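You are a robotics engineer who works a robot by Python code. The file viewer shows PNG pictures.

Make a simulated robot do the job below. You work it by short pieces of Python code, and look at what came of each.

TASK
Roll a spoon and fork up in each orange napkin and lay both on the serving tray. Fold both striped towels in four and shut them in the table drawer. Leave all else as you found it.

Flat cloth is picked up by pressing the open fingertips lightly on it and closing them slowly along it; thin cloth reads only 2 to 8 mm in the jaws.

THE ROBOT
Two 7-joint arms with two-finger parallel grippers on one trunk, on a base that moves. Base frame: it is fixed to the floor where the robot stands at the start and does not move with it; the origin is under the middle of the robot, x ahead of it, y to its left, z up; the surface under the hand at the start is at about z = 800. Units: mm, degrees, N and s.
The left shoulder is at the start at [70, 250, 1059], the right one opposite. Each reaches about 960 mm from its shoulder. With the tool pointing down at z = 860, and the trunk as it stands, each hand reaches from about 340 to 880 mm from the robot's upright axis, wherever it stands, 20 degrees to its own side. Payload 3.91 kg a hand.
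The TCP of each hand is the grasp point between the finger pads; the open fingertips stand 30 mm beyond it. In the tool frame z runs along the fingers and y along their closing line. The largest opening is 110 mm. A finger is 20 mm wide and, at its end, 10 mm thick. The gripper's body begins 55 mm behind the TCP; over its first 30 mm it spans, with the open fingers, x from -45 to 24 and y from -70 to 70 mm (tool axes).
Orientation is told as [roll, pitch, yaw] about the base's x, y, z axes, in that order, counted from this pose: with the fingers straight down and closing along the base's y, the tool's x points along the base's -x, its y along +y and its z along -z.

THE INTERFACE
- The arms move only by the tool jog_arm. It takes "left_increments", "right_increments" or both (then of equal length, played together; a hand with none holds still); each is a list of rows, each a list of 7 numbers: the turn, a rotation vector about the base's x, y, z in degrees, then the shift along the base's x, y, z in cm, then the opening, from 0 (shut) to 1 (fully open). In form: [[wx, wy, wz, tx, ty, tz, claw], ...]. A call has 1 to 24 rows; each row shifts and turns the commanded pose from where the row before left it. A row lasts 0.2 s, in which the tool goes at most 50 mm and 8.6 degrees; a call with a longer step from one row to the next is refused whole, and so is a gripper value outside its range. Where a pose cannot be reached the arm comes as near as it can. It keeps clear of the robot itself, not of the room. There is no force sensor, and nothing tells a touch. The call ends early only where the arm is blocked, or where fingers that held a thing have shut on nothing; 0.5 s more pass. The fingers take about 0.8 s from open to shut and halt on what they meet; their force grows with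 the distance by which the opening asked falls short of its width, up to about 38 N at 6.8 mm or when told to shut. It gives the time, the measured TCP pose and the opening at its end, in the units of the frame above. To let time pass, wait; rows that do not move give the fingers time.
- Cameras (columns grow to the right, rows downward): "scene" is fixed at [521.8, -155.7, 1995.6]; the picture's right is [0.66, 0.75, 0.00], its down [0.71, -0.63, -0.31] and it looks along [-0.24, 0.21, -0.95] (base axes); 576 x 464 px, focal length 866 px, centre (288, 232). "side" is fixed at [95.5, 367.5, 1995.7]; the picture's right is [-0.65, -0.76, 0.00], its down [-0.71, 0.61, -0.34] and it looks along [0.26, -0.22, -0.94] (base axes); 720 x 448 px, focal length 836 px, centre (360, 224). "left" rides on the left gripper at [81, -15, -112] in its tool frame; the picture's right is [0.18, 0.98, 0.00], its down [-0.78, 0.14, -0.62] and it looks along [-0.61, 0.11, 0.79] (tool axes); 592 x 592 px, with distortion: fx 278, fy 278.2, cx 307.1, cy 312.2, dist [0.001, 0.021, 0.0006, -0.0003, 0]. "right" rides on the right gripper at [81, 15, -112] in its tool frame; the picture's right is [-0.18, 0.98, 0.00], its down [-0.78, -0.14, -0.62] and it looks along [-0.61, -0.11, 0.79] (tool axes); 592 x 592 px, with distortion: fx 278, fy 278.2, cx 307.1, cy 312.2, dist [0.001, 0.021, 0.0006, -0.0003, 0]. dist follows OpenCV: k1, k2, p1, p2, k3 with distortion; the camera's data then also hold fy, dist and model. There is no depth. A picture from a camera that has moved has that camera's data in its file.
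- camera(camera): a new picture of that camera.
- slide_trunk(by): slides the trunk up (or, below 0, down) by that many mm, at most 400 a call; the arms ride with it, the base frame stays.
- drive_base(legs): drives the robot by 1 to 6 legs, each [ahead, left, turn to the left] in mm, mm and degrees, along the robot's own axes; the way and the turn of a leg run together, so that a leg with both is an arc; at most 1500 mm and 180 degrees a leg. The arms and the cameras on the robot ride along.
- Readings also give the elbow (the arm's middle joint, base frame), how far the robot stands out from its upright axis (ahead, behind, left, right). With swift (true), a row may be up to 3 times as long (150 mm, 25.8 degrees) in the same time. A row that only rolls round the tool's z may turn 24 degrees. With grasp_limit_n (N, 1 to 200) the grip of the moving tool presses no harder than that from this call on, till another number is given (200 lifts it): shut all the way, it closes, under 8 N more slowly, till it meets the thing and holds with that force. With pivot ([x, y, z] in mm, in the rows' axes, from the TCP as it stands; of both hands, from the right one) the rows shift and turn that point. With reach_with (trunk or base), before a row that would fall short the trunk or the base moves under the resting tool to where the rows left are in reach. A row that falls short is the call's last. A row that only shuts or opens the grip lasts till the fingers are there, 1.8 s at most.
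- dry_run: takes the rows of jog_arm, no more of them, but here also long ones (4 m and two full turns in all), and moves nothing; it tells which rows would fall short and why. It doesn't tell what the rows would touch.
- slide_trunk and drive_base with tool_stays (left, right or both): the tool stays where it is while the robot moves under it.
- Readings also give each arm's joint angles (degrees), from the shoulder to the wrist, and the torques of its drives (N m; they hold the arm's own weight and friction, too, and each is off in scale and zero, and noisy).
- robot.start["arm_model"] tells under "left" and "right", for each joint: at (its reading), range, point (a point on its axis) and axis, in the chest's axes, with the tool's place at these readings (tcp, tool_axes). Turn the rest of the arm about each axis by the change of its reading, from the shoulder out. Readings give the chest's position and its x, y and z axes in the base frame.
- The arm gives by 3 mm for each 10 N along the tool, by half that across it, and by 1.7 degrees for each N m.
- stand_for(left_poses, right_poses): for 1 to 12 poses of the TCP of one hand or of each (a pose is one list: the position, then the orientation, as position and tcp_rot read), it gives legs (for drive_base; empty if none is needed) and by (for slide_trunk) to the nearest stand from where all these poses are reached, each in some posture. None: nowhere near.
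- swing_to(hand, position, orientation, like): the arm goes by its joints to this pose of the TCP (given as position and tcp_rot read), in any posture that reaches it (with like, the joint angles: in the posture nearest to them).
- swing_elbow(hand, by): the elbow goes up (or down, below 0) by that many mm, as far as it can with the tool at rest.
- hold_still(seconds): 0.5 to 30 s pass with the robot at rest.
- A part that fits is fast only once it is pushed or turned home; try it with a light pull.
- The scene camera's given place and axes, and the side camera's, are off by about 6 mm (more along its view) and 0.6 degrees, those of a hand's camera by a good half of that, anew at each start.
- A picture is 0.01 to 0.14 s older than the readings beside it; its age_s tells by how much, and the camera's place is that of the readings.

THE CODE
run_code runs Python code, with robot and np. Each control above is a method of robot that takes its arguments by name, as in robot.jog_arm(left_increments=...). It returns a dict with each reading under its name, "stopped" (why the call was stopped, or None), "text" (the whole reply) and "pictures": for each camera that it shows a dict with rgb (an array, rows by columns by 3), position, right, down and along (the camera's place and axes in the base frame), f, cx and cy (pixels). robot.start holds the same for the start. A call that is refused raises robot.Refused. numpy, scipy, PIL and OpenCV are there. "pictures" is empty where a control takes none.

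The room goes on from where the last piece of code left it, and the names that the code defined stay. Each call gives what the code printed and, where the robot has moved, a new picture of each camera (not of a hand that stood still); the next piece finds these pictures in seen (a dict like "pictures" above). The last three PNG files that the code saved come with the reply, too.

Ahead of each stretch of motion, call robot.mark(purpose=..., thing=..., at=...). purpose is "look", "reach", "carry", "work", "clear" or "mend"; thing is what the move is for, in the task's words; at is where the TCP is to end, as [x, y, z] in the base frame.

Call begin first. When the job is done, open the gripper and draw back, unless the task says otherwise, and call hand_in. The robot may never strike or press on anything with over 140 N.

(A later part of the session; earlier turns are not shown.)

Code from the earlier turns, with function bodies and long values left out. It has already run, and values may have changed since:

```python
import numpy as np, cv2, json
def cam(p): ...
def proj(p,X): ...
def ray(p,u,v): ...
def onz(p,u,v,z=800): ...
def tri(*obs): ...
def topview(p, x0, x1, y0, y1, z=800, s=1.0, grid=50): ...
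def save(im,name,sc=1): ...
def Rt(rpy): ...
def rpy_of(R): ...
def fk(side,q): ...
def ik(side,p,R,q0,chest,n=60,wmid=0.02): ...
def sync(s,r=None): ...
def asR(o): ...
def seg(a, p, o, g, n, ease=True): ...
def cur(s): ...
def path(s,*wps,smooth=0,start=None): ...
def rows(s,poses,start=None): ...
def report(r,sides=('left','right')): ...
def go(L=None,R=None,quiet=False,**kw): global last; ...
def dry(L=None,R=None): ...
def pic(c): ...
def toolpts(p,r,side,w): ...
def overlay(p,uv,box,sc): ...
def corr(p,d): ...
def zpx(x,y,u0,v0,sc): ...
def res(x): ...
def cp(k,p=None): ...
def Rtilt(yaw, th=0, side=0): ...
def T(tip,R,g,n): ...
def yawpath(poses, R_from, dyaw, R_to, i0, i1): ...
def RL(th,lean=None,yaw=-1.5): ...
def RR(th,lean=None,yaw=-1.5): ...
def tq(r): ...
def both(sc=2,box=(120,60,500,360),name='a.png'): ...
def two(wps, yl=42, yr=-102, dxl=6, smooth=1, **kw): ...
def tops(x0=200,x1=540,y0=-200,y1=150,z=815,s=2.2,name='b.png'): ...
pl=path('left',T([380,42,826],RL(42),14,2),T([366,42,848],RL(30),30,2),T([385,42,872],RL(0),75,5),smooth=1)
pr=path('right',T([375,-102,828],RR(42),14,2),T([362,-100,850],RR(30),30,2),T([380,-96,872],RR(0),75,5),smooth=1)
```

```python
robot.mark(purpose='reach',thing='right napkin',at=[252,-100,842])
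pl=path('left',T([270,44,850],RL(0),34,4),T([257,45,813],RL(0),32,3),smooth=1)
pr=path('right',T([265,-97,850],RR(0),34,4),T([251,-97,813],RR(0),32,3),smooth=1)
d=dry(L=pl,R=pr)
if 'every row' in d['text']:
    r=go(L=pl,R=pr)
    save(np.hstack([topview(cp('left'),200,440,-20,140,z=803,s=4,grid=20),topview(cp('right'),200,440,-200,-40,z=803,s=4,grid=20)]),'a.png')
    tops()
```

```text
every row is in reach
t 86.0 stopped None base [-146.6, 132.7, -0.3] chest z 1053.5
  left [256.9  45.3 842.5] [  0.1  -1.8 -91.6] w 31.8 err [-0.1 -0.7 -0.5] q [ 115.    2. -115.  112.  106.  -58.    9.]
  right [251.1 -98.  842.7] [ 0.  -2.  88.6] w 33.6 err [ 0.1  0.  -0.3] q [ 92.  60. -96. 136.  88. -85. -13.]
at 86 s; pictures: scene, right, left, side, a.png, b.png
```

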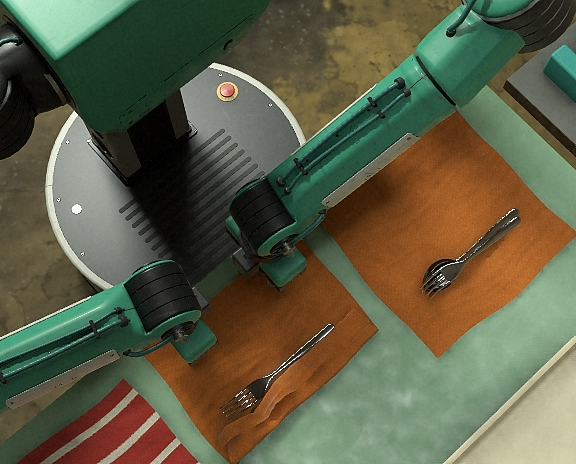

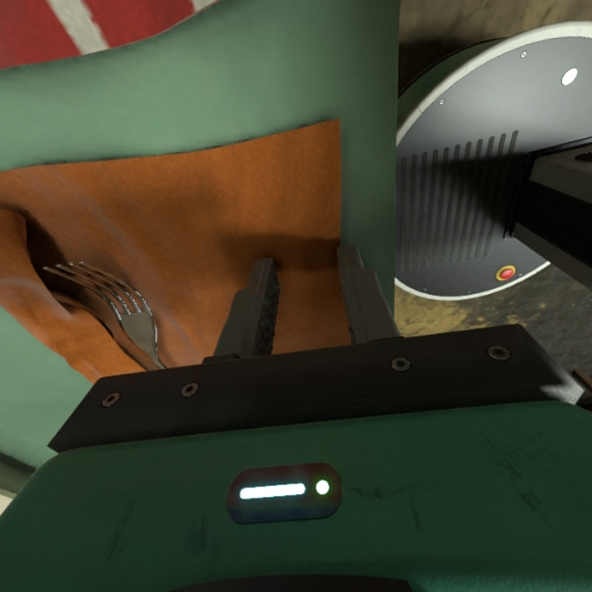

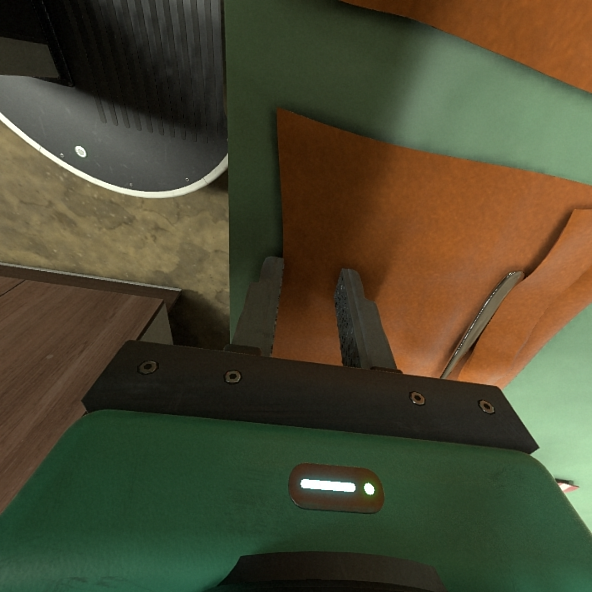

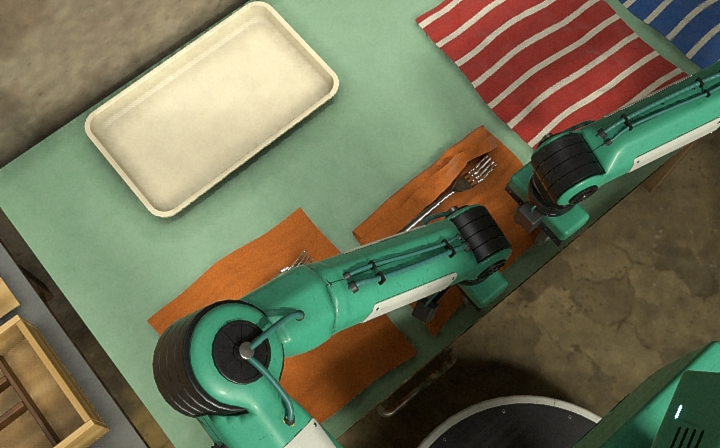

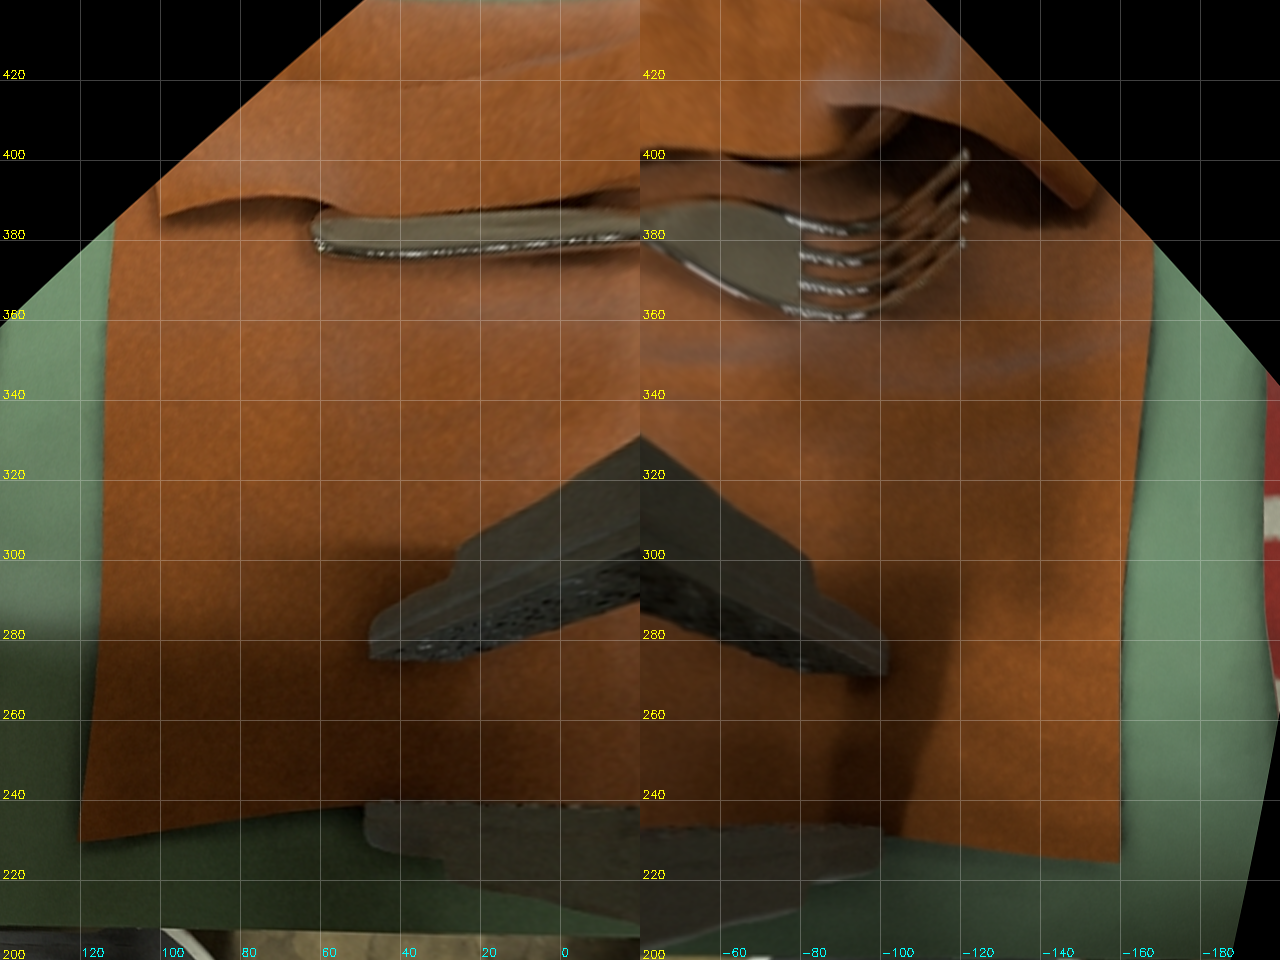

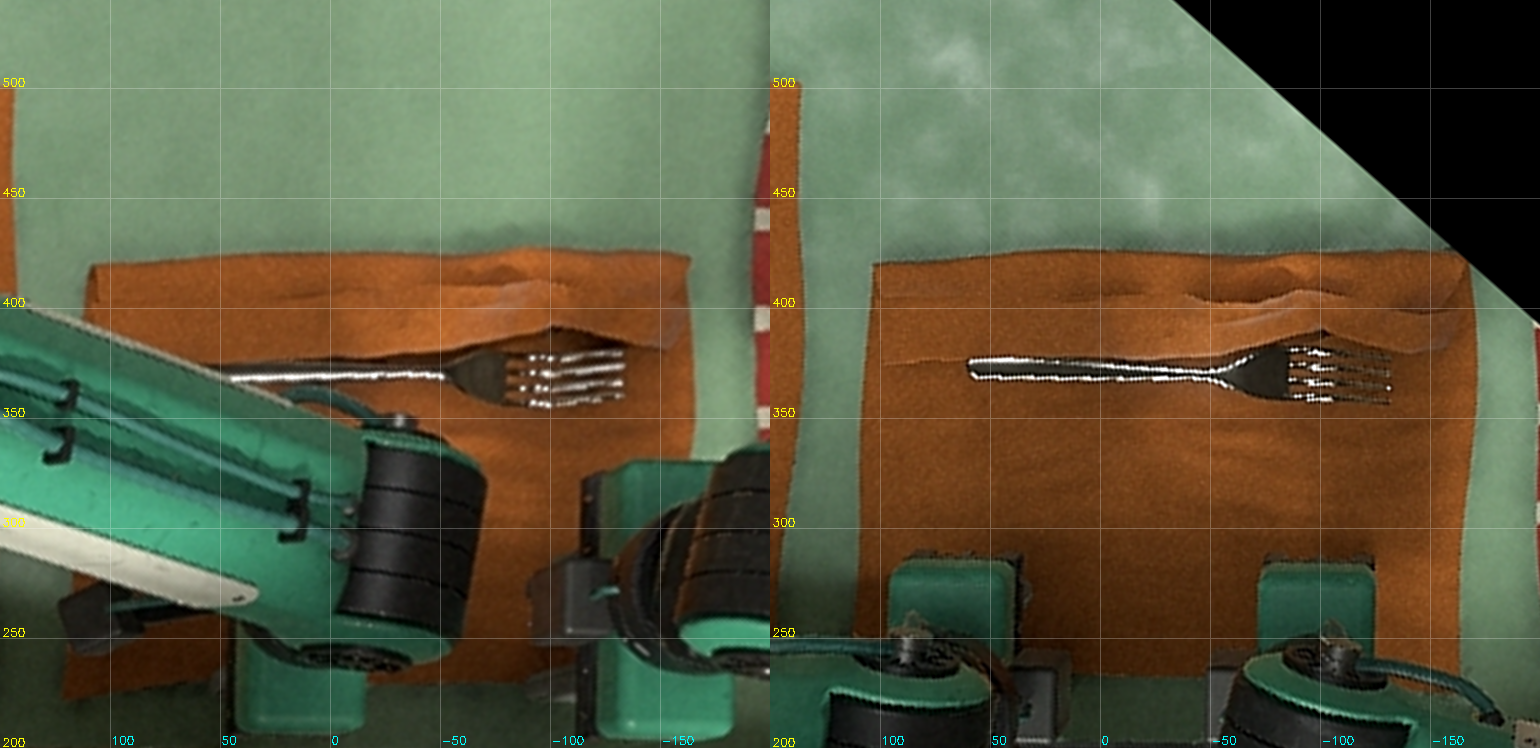

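```python
r=go(L=path('left',T([263,45,800.5],RL(0),32,3)),R=path('right',T([255.5,-97,800.5],RR(0),32,3)));tq(r)
r=go(L=path('left',T([276,45,801],RL(0),0,7)),R=path('right',T([268.5,-97,801],RR(0),0,7)));tq(r)
both()
```

```text
t 87.2 stopped None base [-146.7, 132.7, -0.3] chest z 1053.6
  left [262.8  45.2 832.4] [  0.2  -1.8 -91.6] w 31.5 err [-0.2 -0.8  1.9] q [ 114.    2. -116.  111.  105.  -58.    8.]
  right [255.6 -98.2 833.2] [ 0.  -2.  88.6] w 30.6 err [ 0.1 -0.2  2.7] q [ 90.  60. -96. 135.  86. -84. -14.]
   tq [19.11, 1.69, 6.27, -3.1, -0.24, -0.15, -0.03] [10.58, 1.8, 7.52, -0.54, -0.57, 0.04, 0.17]
t 89.2 stopped None base [-146.7, 132.7, -0.3] chest z 1052.7
  left [275.8  45.8 832.1] [  0.1  -1.7 -91.4] w 1.8 err [-0.2 -0.2  1.1] q [ 114.    2. -116.  109.  106.  -58.    6.]
  right [268.6 -97.8 833.4] [ 0.2 -2.2 88.5] w 1.8 err [0.1 0.2 2.4] q [ 90.  59. -96. 133.  87. -84. -15.]
   tq [19.67, 2.45, 6.4, -2.34, -0.03, -0.33, -0.09] [11.54, 2.69, 8.32, -0.04, -0.69, -0.38, 0.21]
at 89 s; pictures: scene, right, left, side, a.png
```

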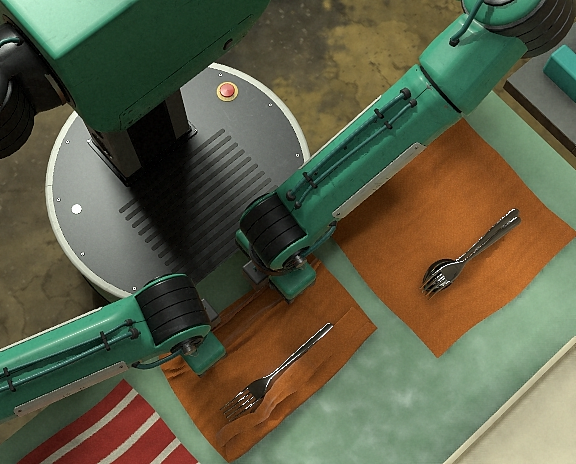

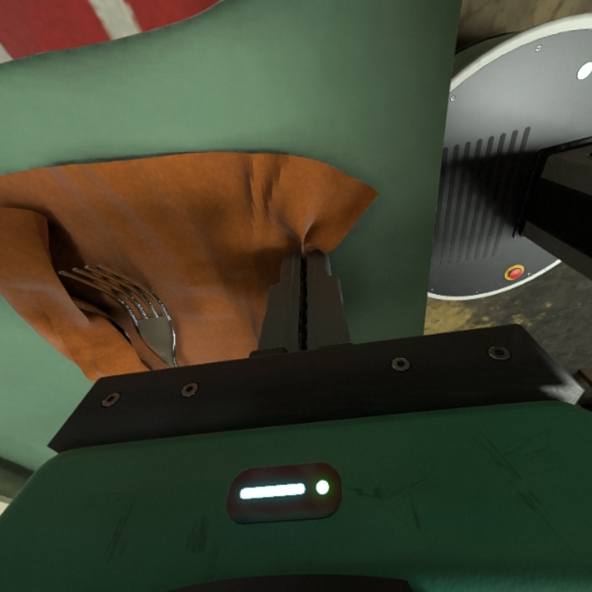

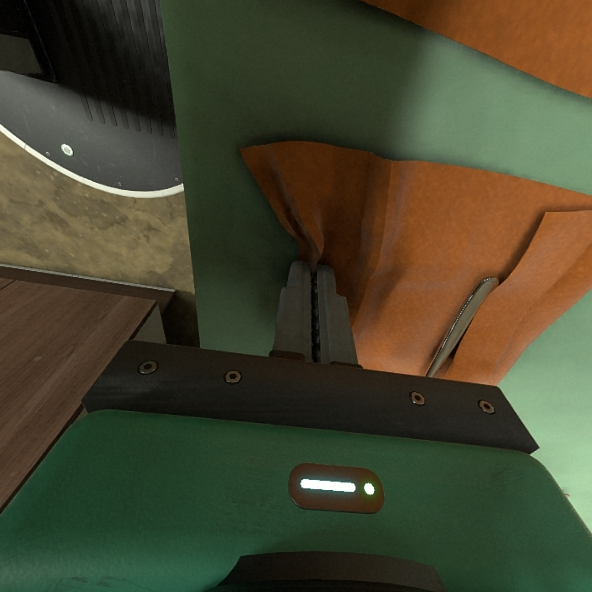

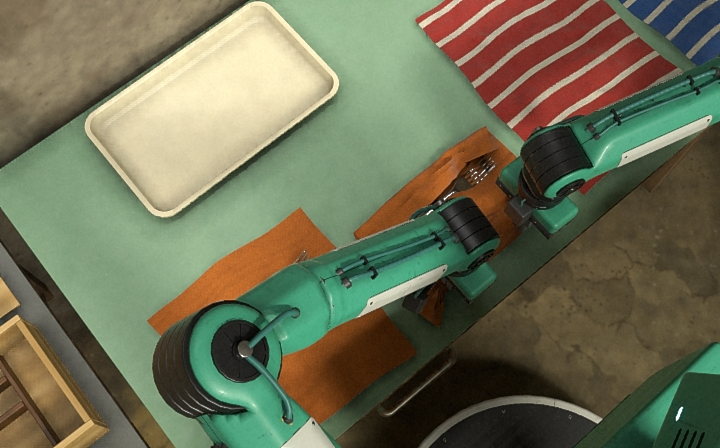

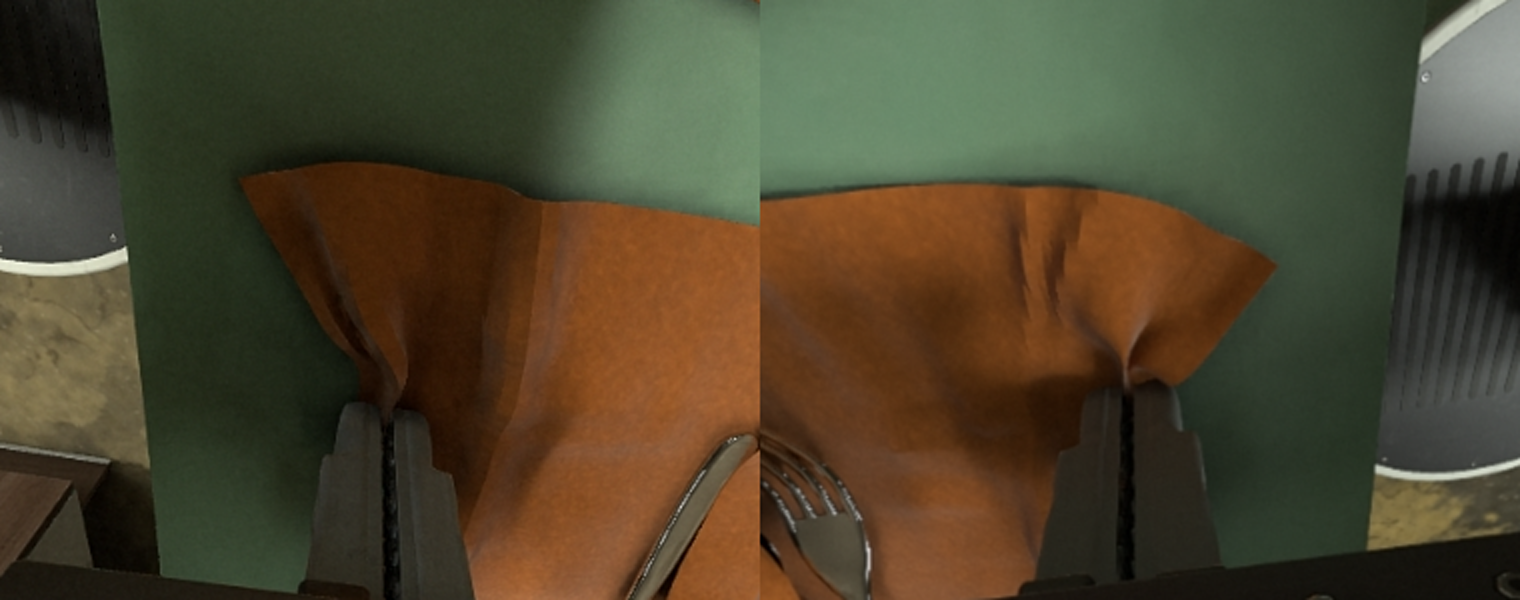

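```python
robot.mark(purpose='work',thing='right napkin',at=[455,-97,865])
r=two([(288,848,0,0,3),(335,878,-4,0,3),(395,874,-12,0,3),(445,840,-20,0,4)],yl=45,yr=-97,dxl=7,smooth=2)
tops()
both(3,(150,60,450,350))
```

```text
t 92.4 stopped None base [-146.7, 132.7, -0.3] chest z 1052.7
  left [462.3  45.9 868.8] [-19.8  -1.8 -90.7] w 1.8 err [0.  0.1 0.6] q [ 100.   -1. -109.   61.  126.  -88.  -34.]
  right [455.7 -98.  868. ] [19.8 -1.7 87.7] w 1.8 err [ 0.5  0.3 -0.2] q [  92.   39.  -93.   85.  107. -100.  -41.]
at 93 s; pictures: scene, right, left, side, b.png, a.png
```

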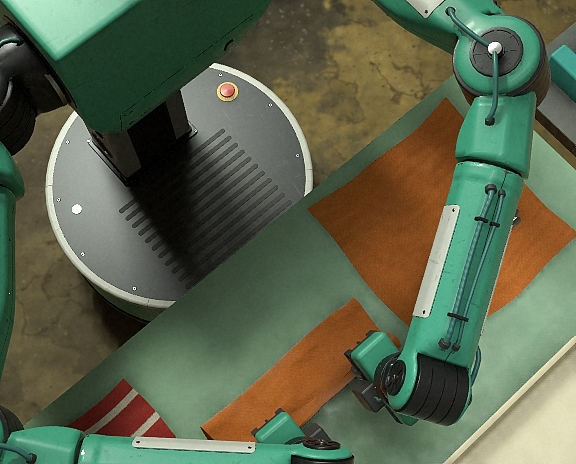

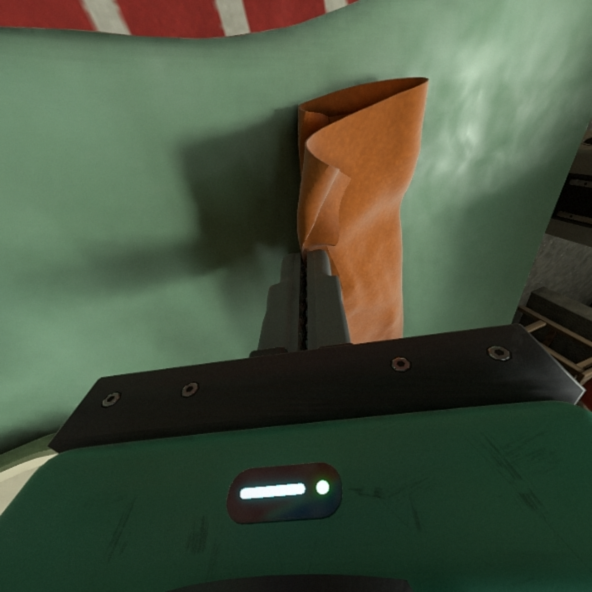

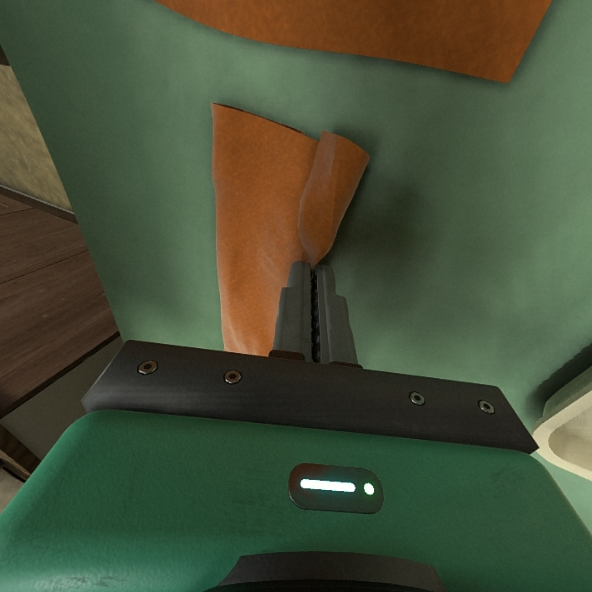

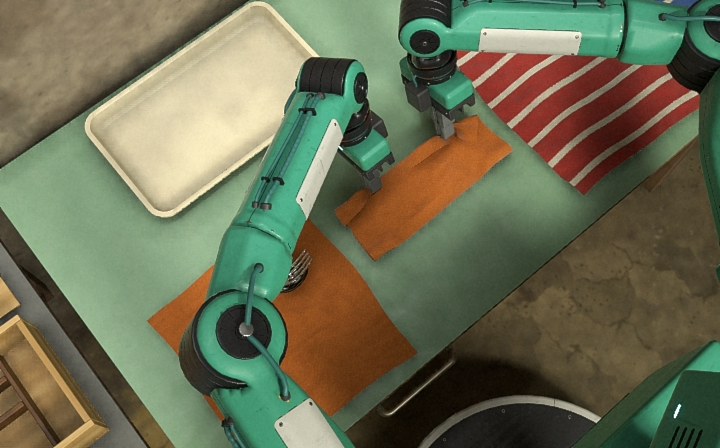

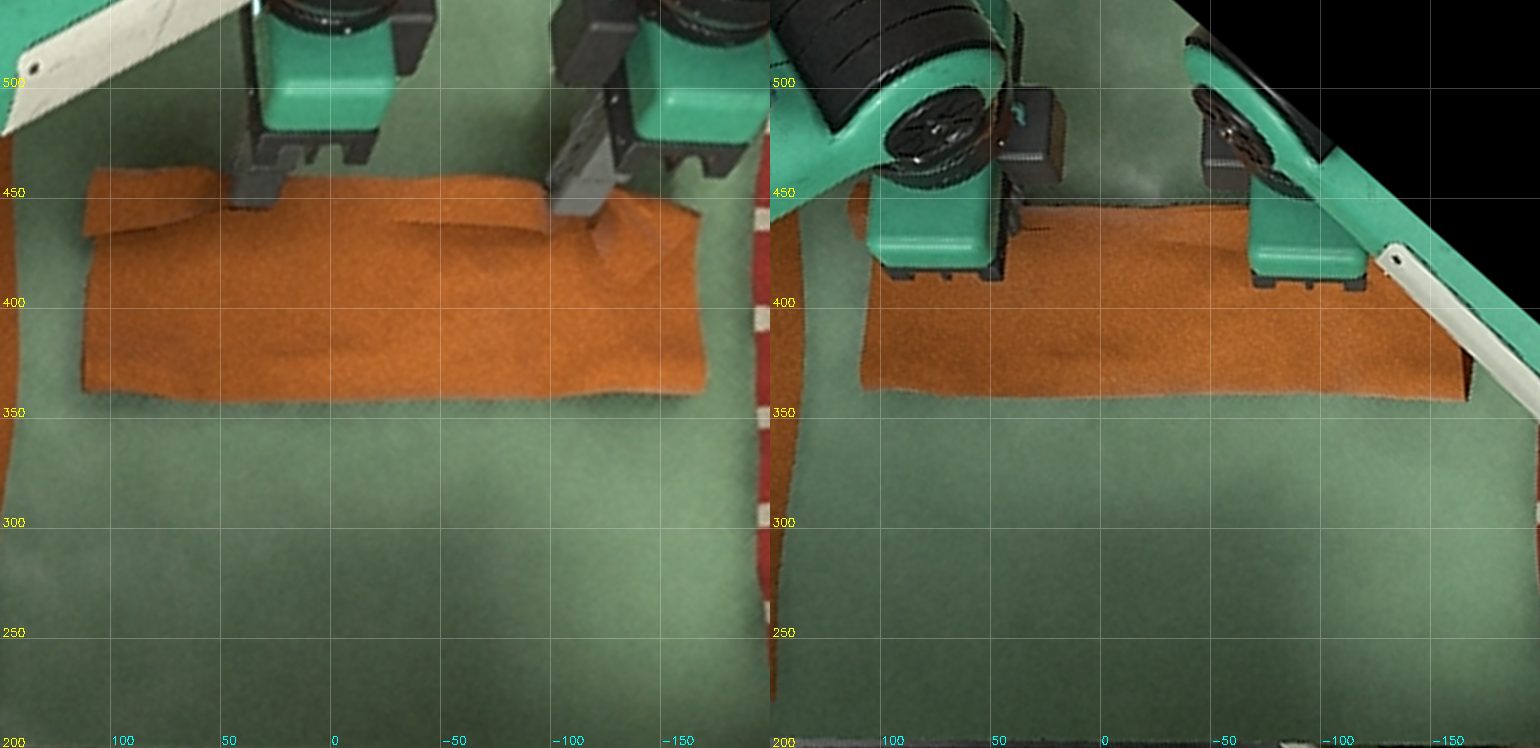

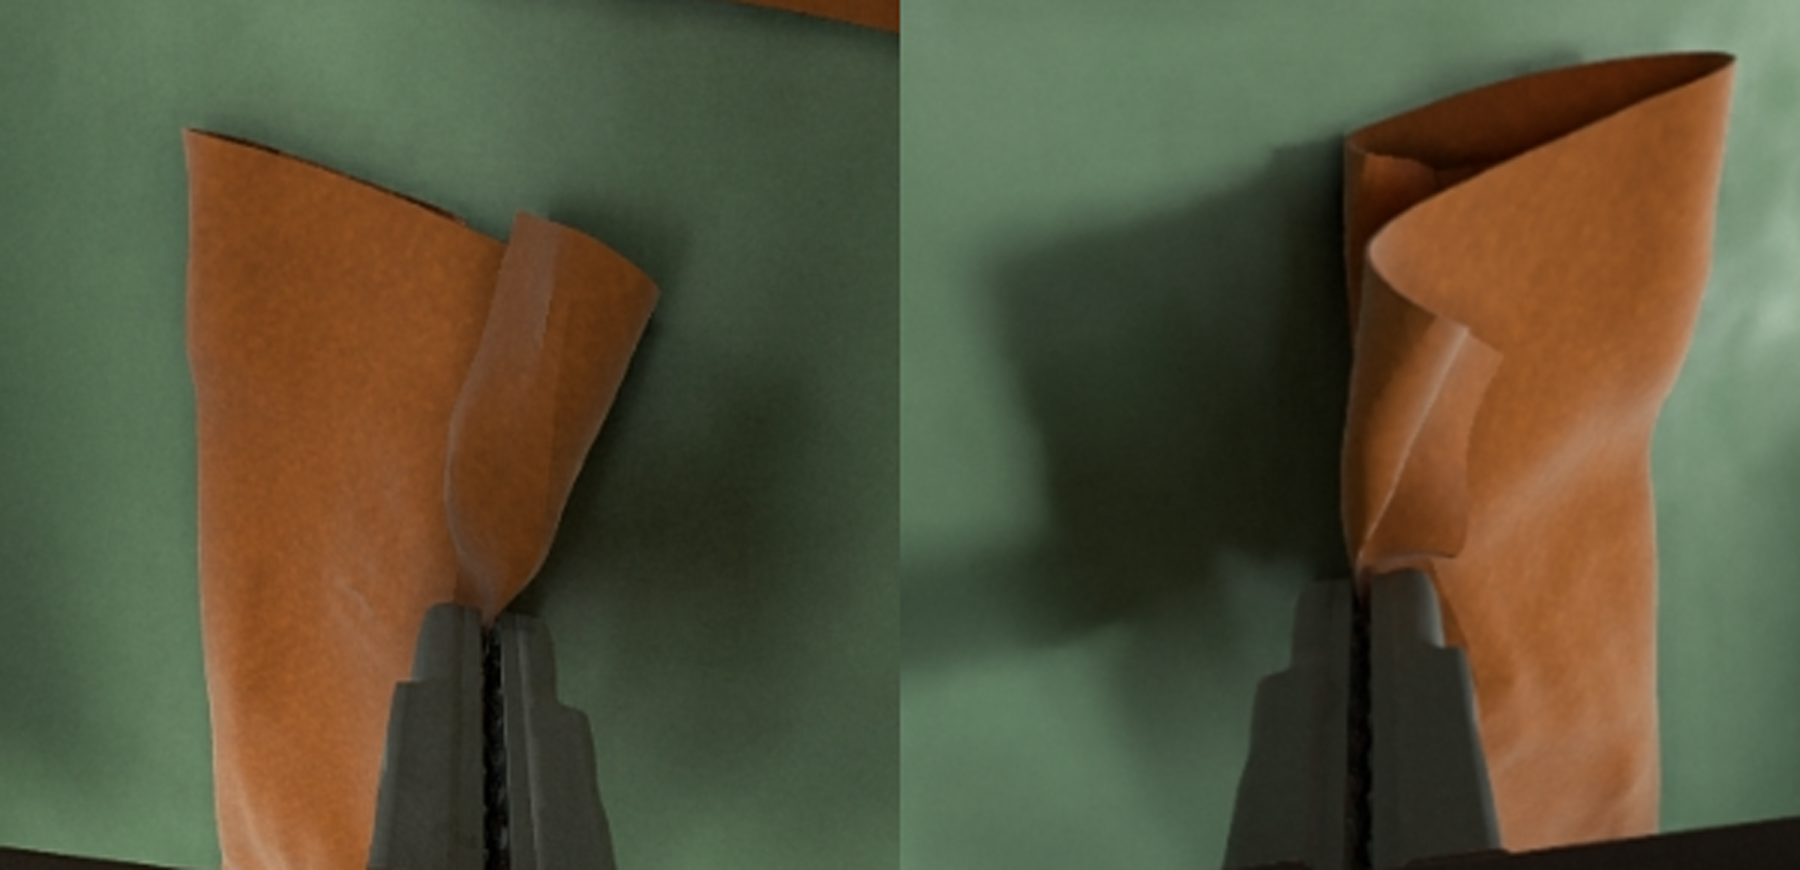

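```python
r=two([(492,818,-20,0,6)],yl=45,yr=-97,dxl=7,smooth=0)
tops(300,560)
both(3,(150,20,500,350))
```

```text
t 94.2 stopped None base [-146.7, 132.7, -0.3] chest z 1052.7
  left [509.9  45.5 846. ] [-19.9  -1.7 -90.7] w 1.8 err [ 0.6 -0.3 -0.2] q [  96.   -7. -111.   46.  126.  -91.  -43.]
  right [502.6 -97.8 845.7] [19.9 -1.8 87.8] w 1.8 err [ 0.4  0.5 -0.5] q [ 91.  34. -95.  74. 106. -99. -48.]
at 94 s; pictures: scene, right, left, side, b.png
```

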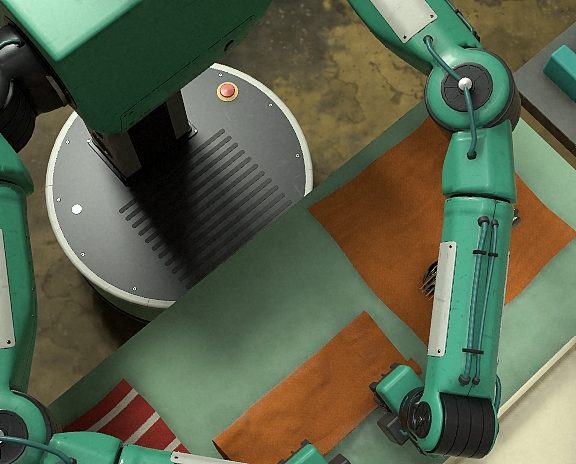

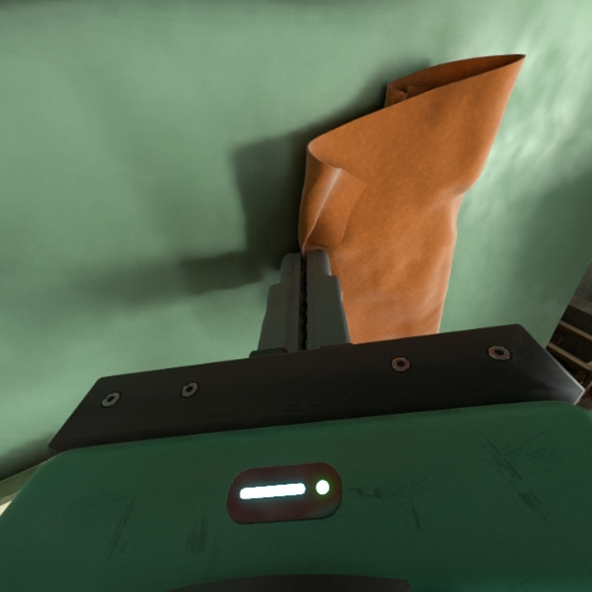

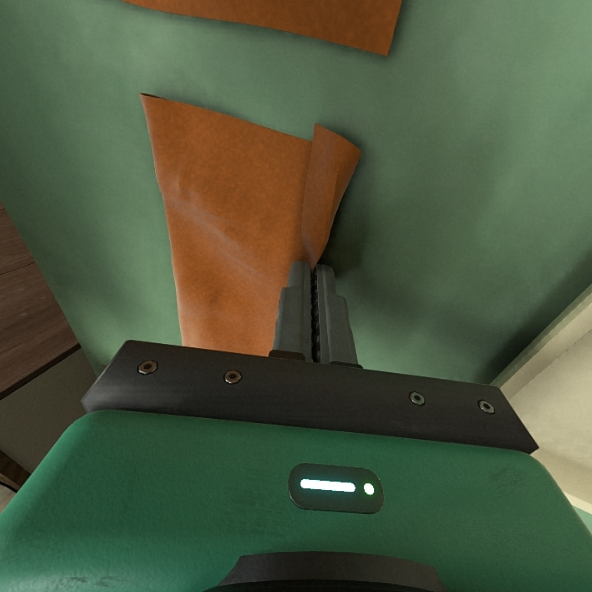

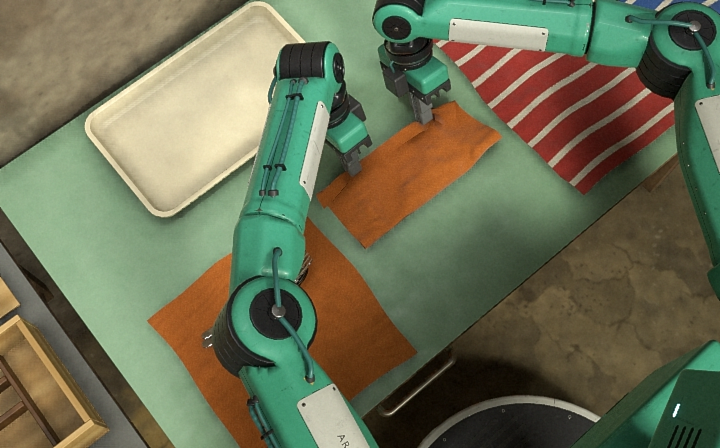

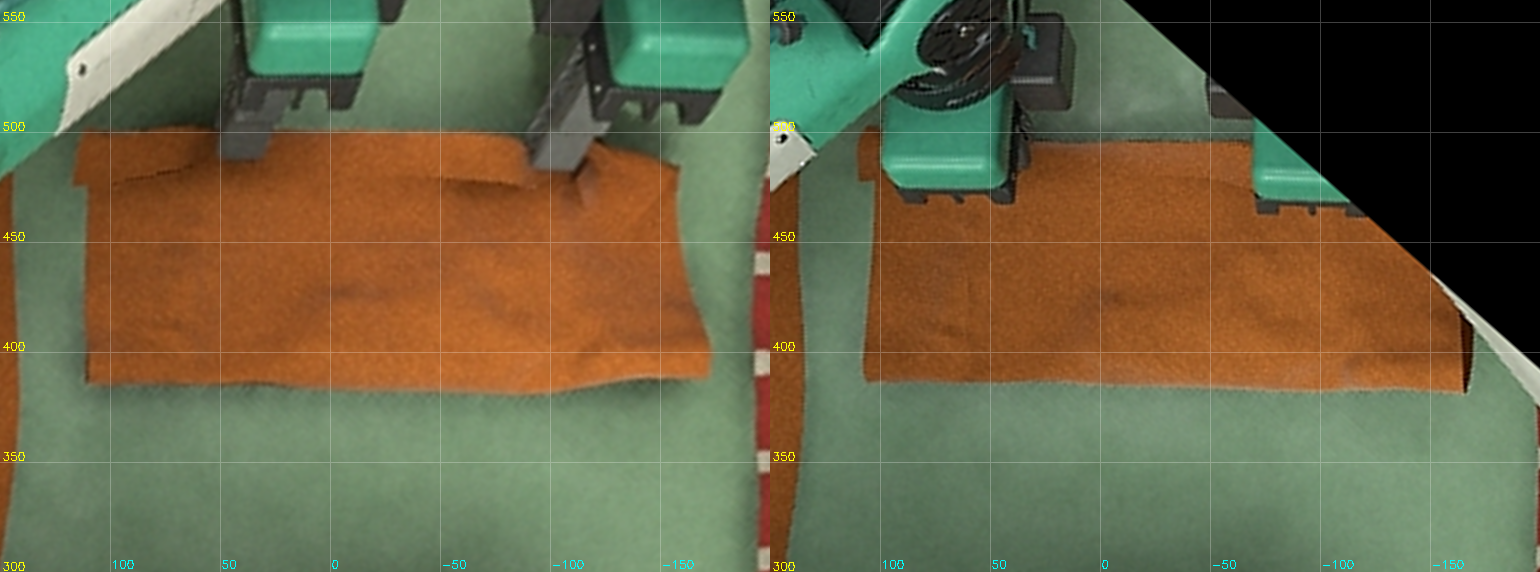

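```python
rc=cp('right')
for z in (803,810,817): print(z,onz(rc,387,83,z).round(0),onz(rc,524,55,z).round(0),onz(rc,309,145,z).round(0))
save(rc['rgb'][30:260,280:540],'a.png',5)
lc=cp('left');save(lc['rgb'][70:290,120:380],'b.png',5)
```

```text
803 [ 431. -165.  803.] [ 352. -158.  803.] [ 474. -150.  803.]
810 [ 435. -165.  810.] [ 361. -159.  810.] [ 476. -152.  810.]
817 [ 440. -166.  817.] [ 369. -160.  817.] [ 479. -153.  817.]
at 94 s; pictures: a.png, b.png
```

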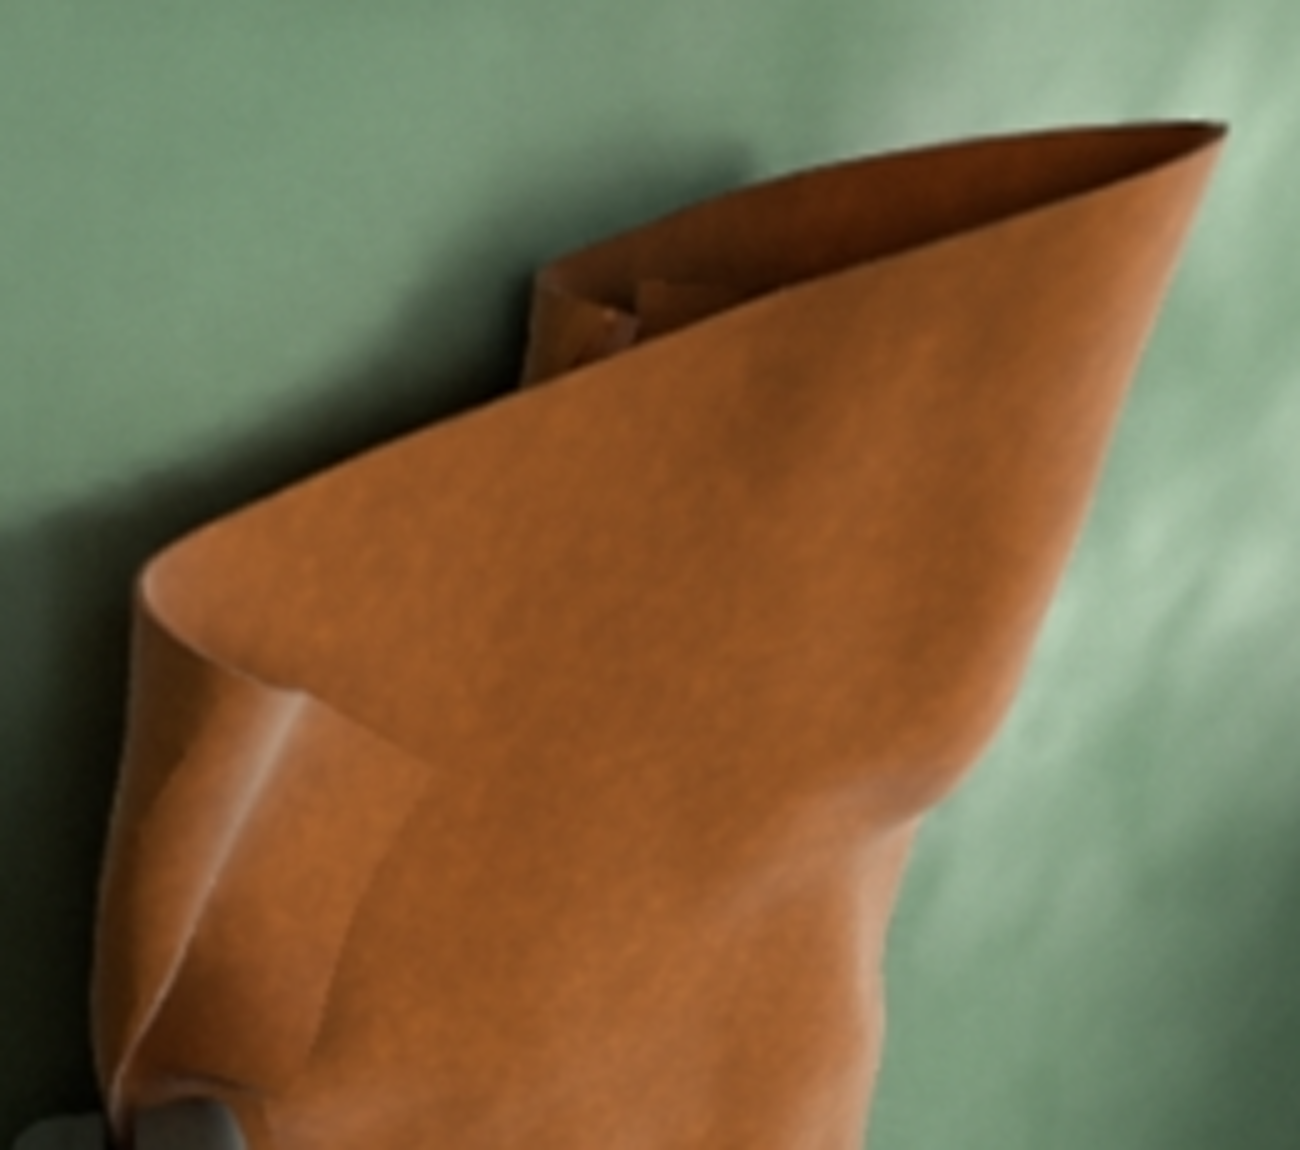

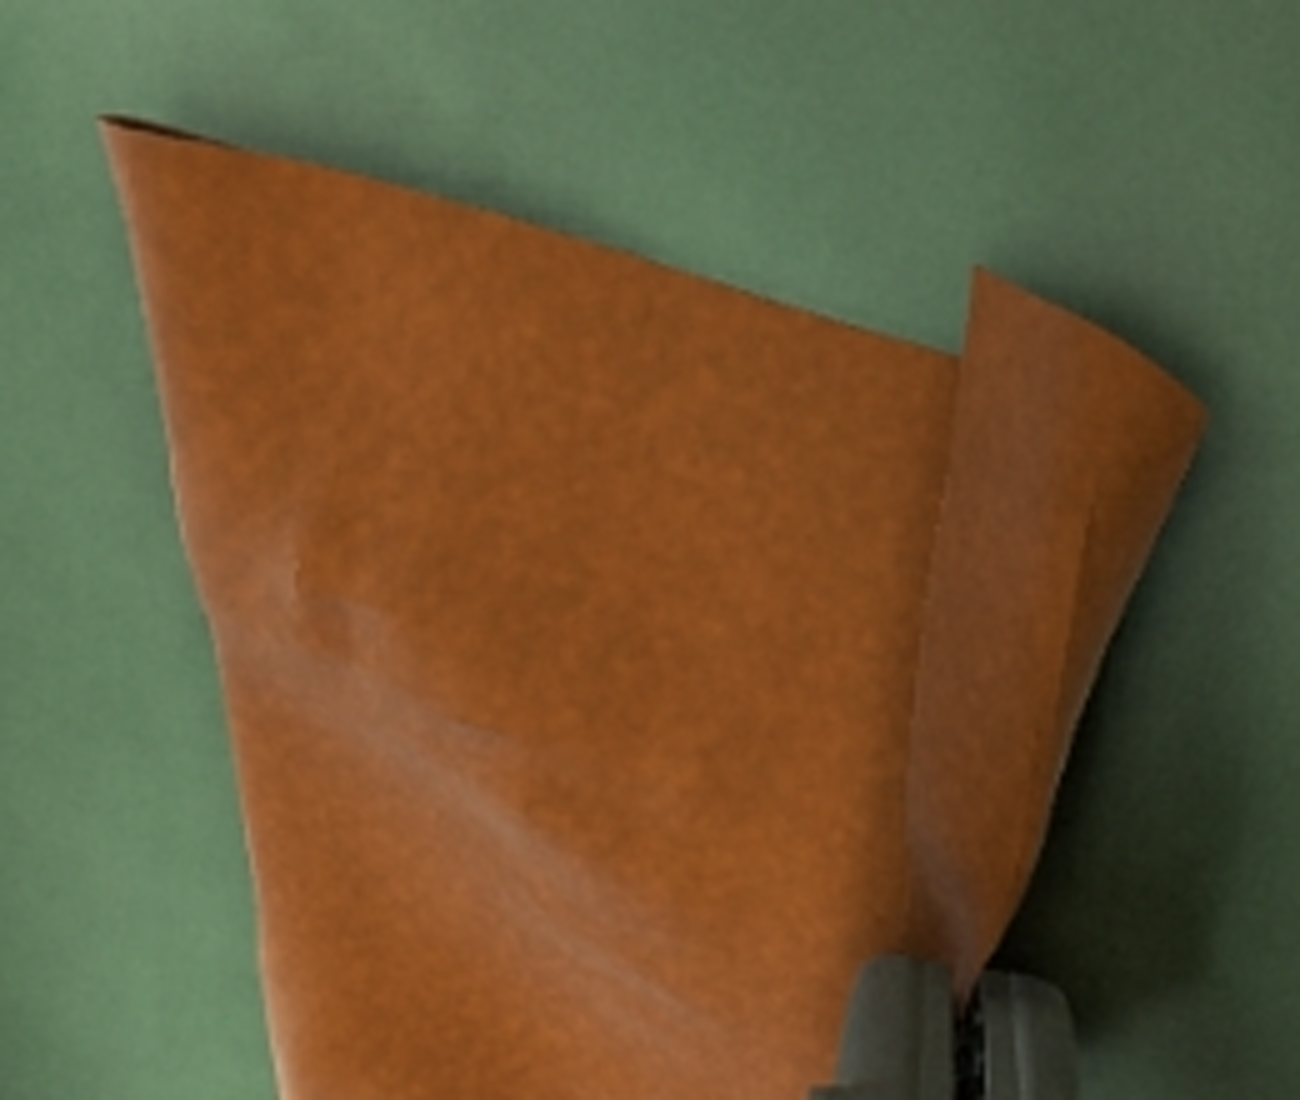

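```python
r=two([(497,810,-14,0,2),(499,812,-12,16,2),(490,858,-6,40,3),(414,858,0,72,4)],yl=45,yr=-97,dxl=5,smooth=1)
tops(300,560)
both(3,(150,20,450,350))
```

```text
t 96.9 stopped None base [-146.6, 132.7, -0.3] chest z 1052.7
  left [418.8  45.6 888.4] [  0.   -2.1 -91.6] w 71.7 err [-0.2 -0.4  0.4] q [ 112.    4. -114.   86.  115.  -69.  -18.]
  right [414.1 -98.4 887.9] [-0.3 -2.1 88.3] w 72.0 err [ 0.1 -0.4 -0.1] q [ 95.  49. -93. 108.  94. -88. -30.]
at 97 s; pictures: scene, right, left, side, b.png, a.png
```

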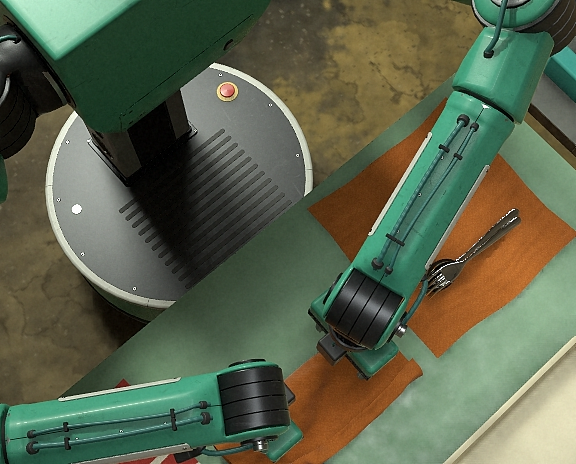

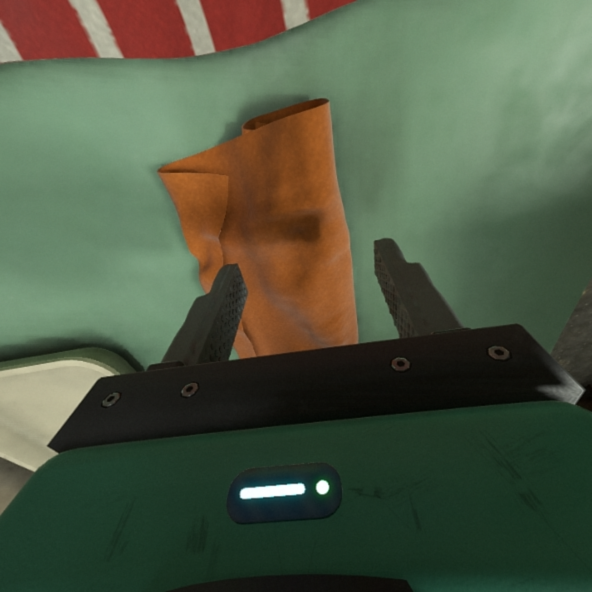

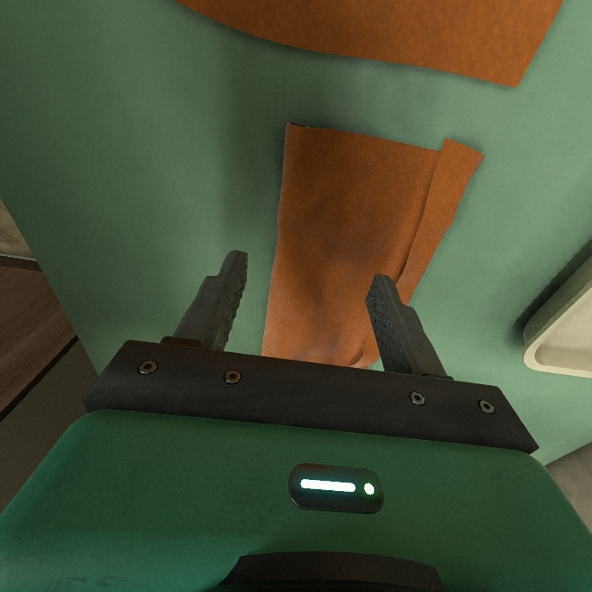

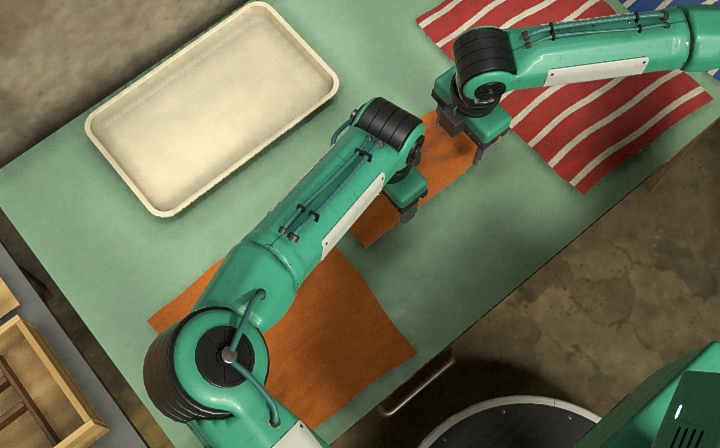

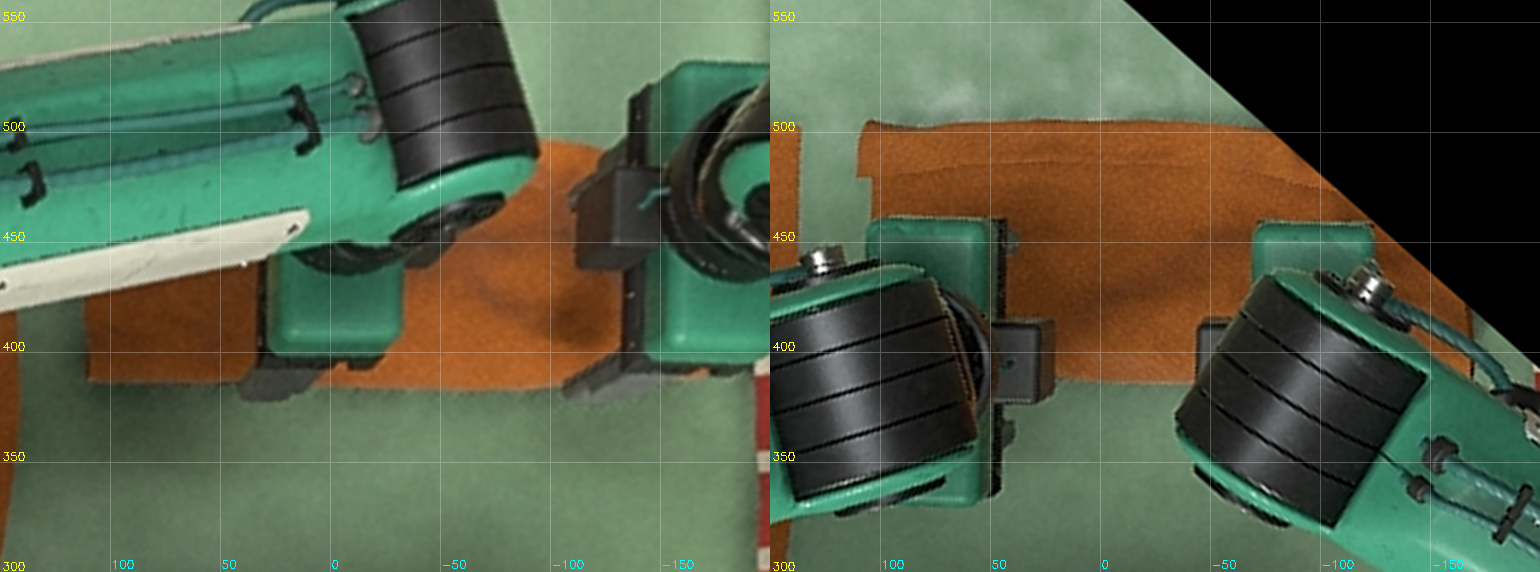

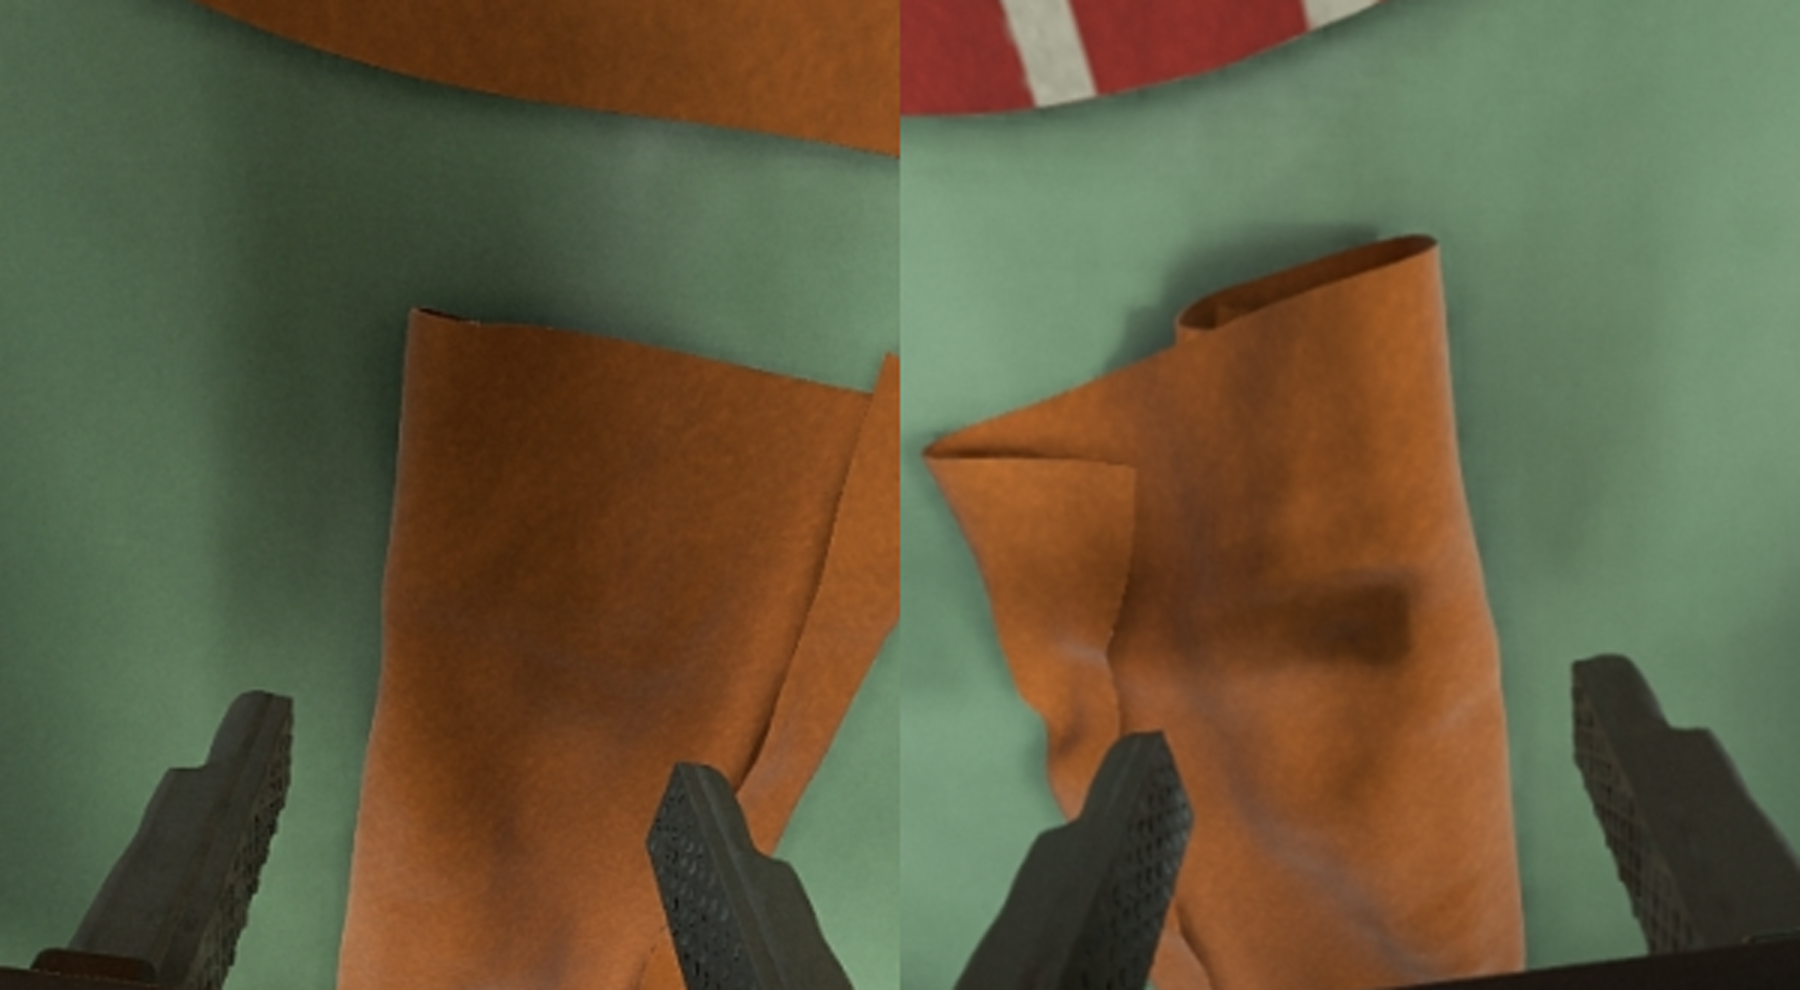

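```python
def hands(x0,x1,yl,yr,z=812,name='a.png',s=4):
    save(np.hstack([topview(cp('left'),x0,x1,yl-70,yl+100,z=z,s=s,grid=20),topview(cp('right'),x0,x1,yr-100,yr+70,z=z,s=s,grid=20)]),name)
hands(350,530,45,-97)
```

```text
at 97 s; pictures: a.png
```

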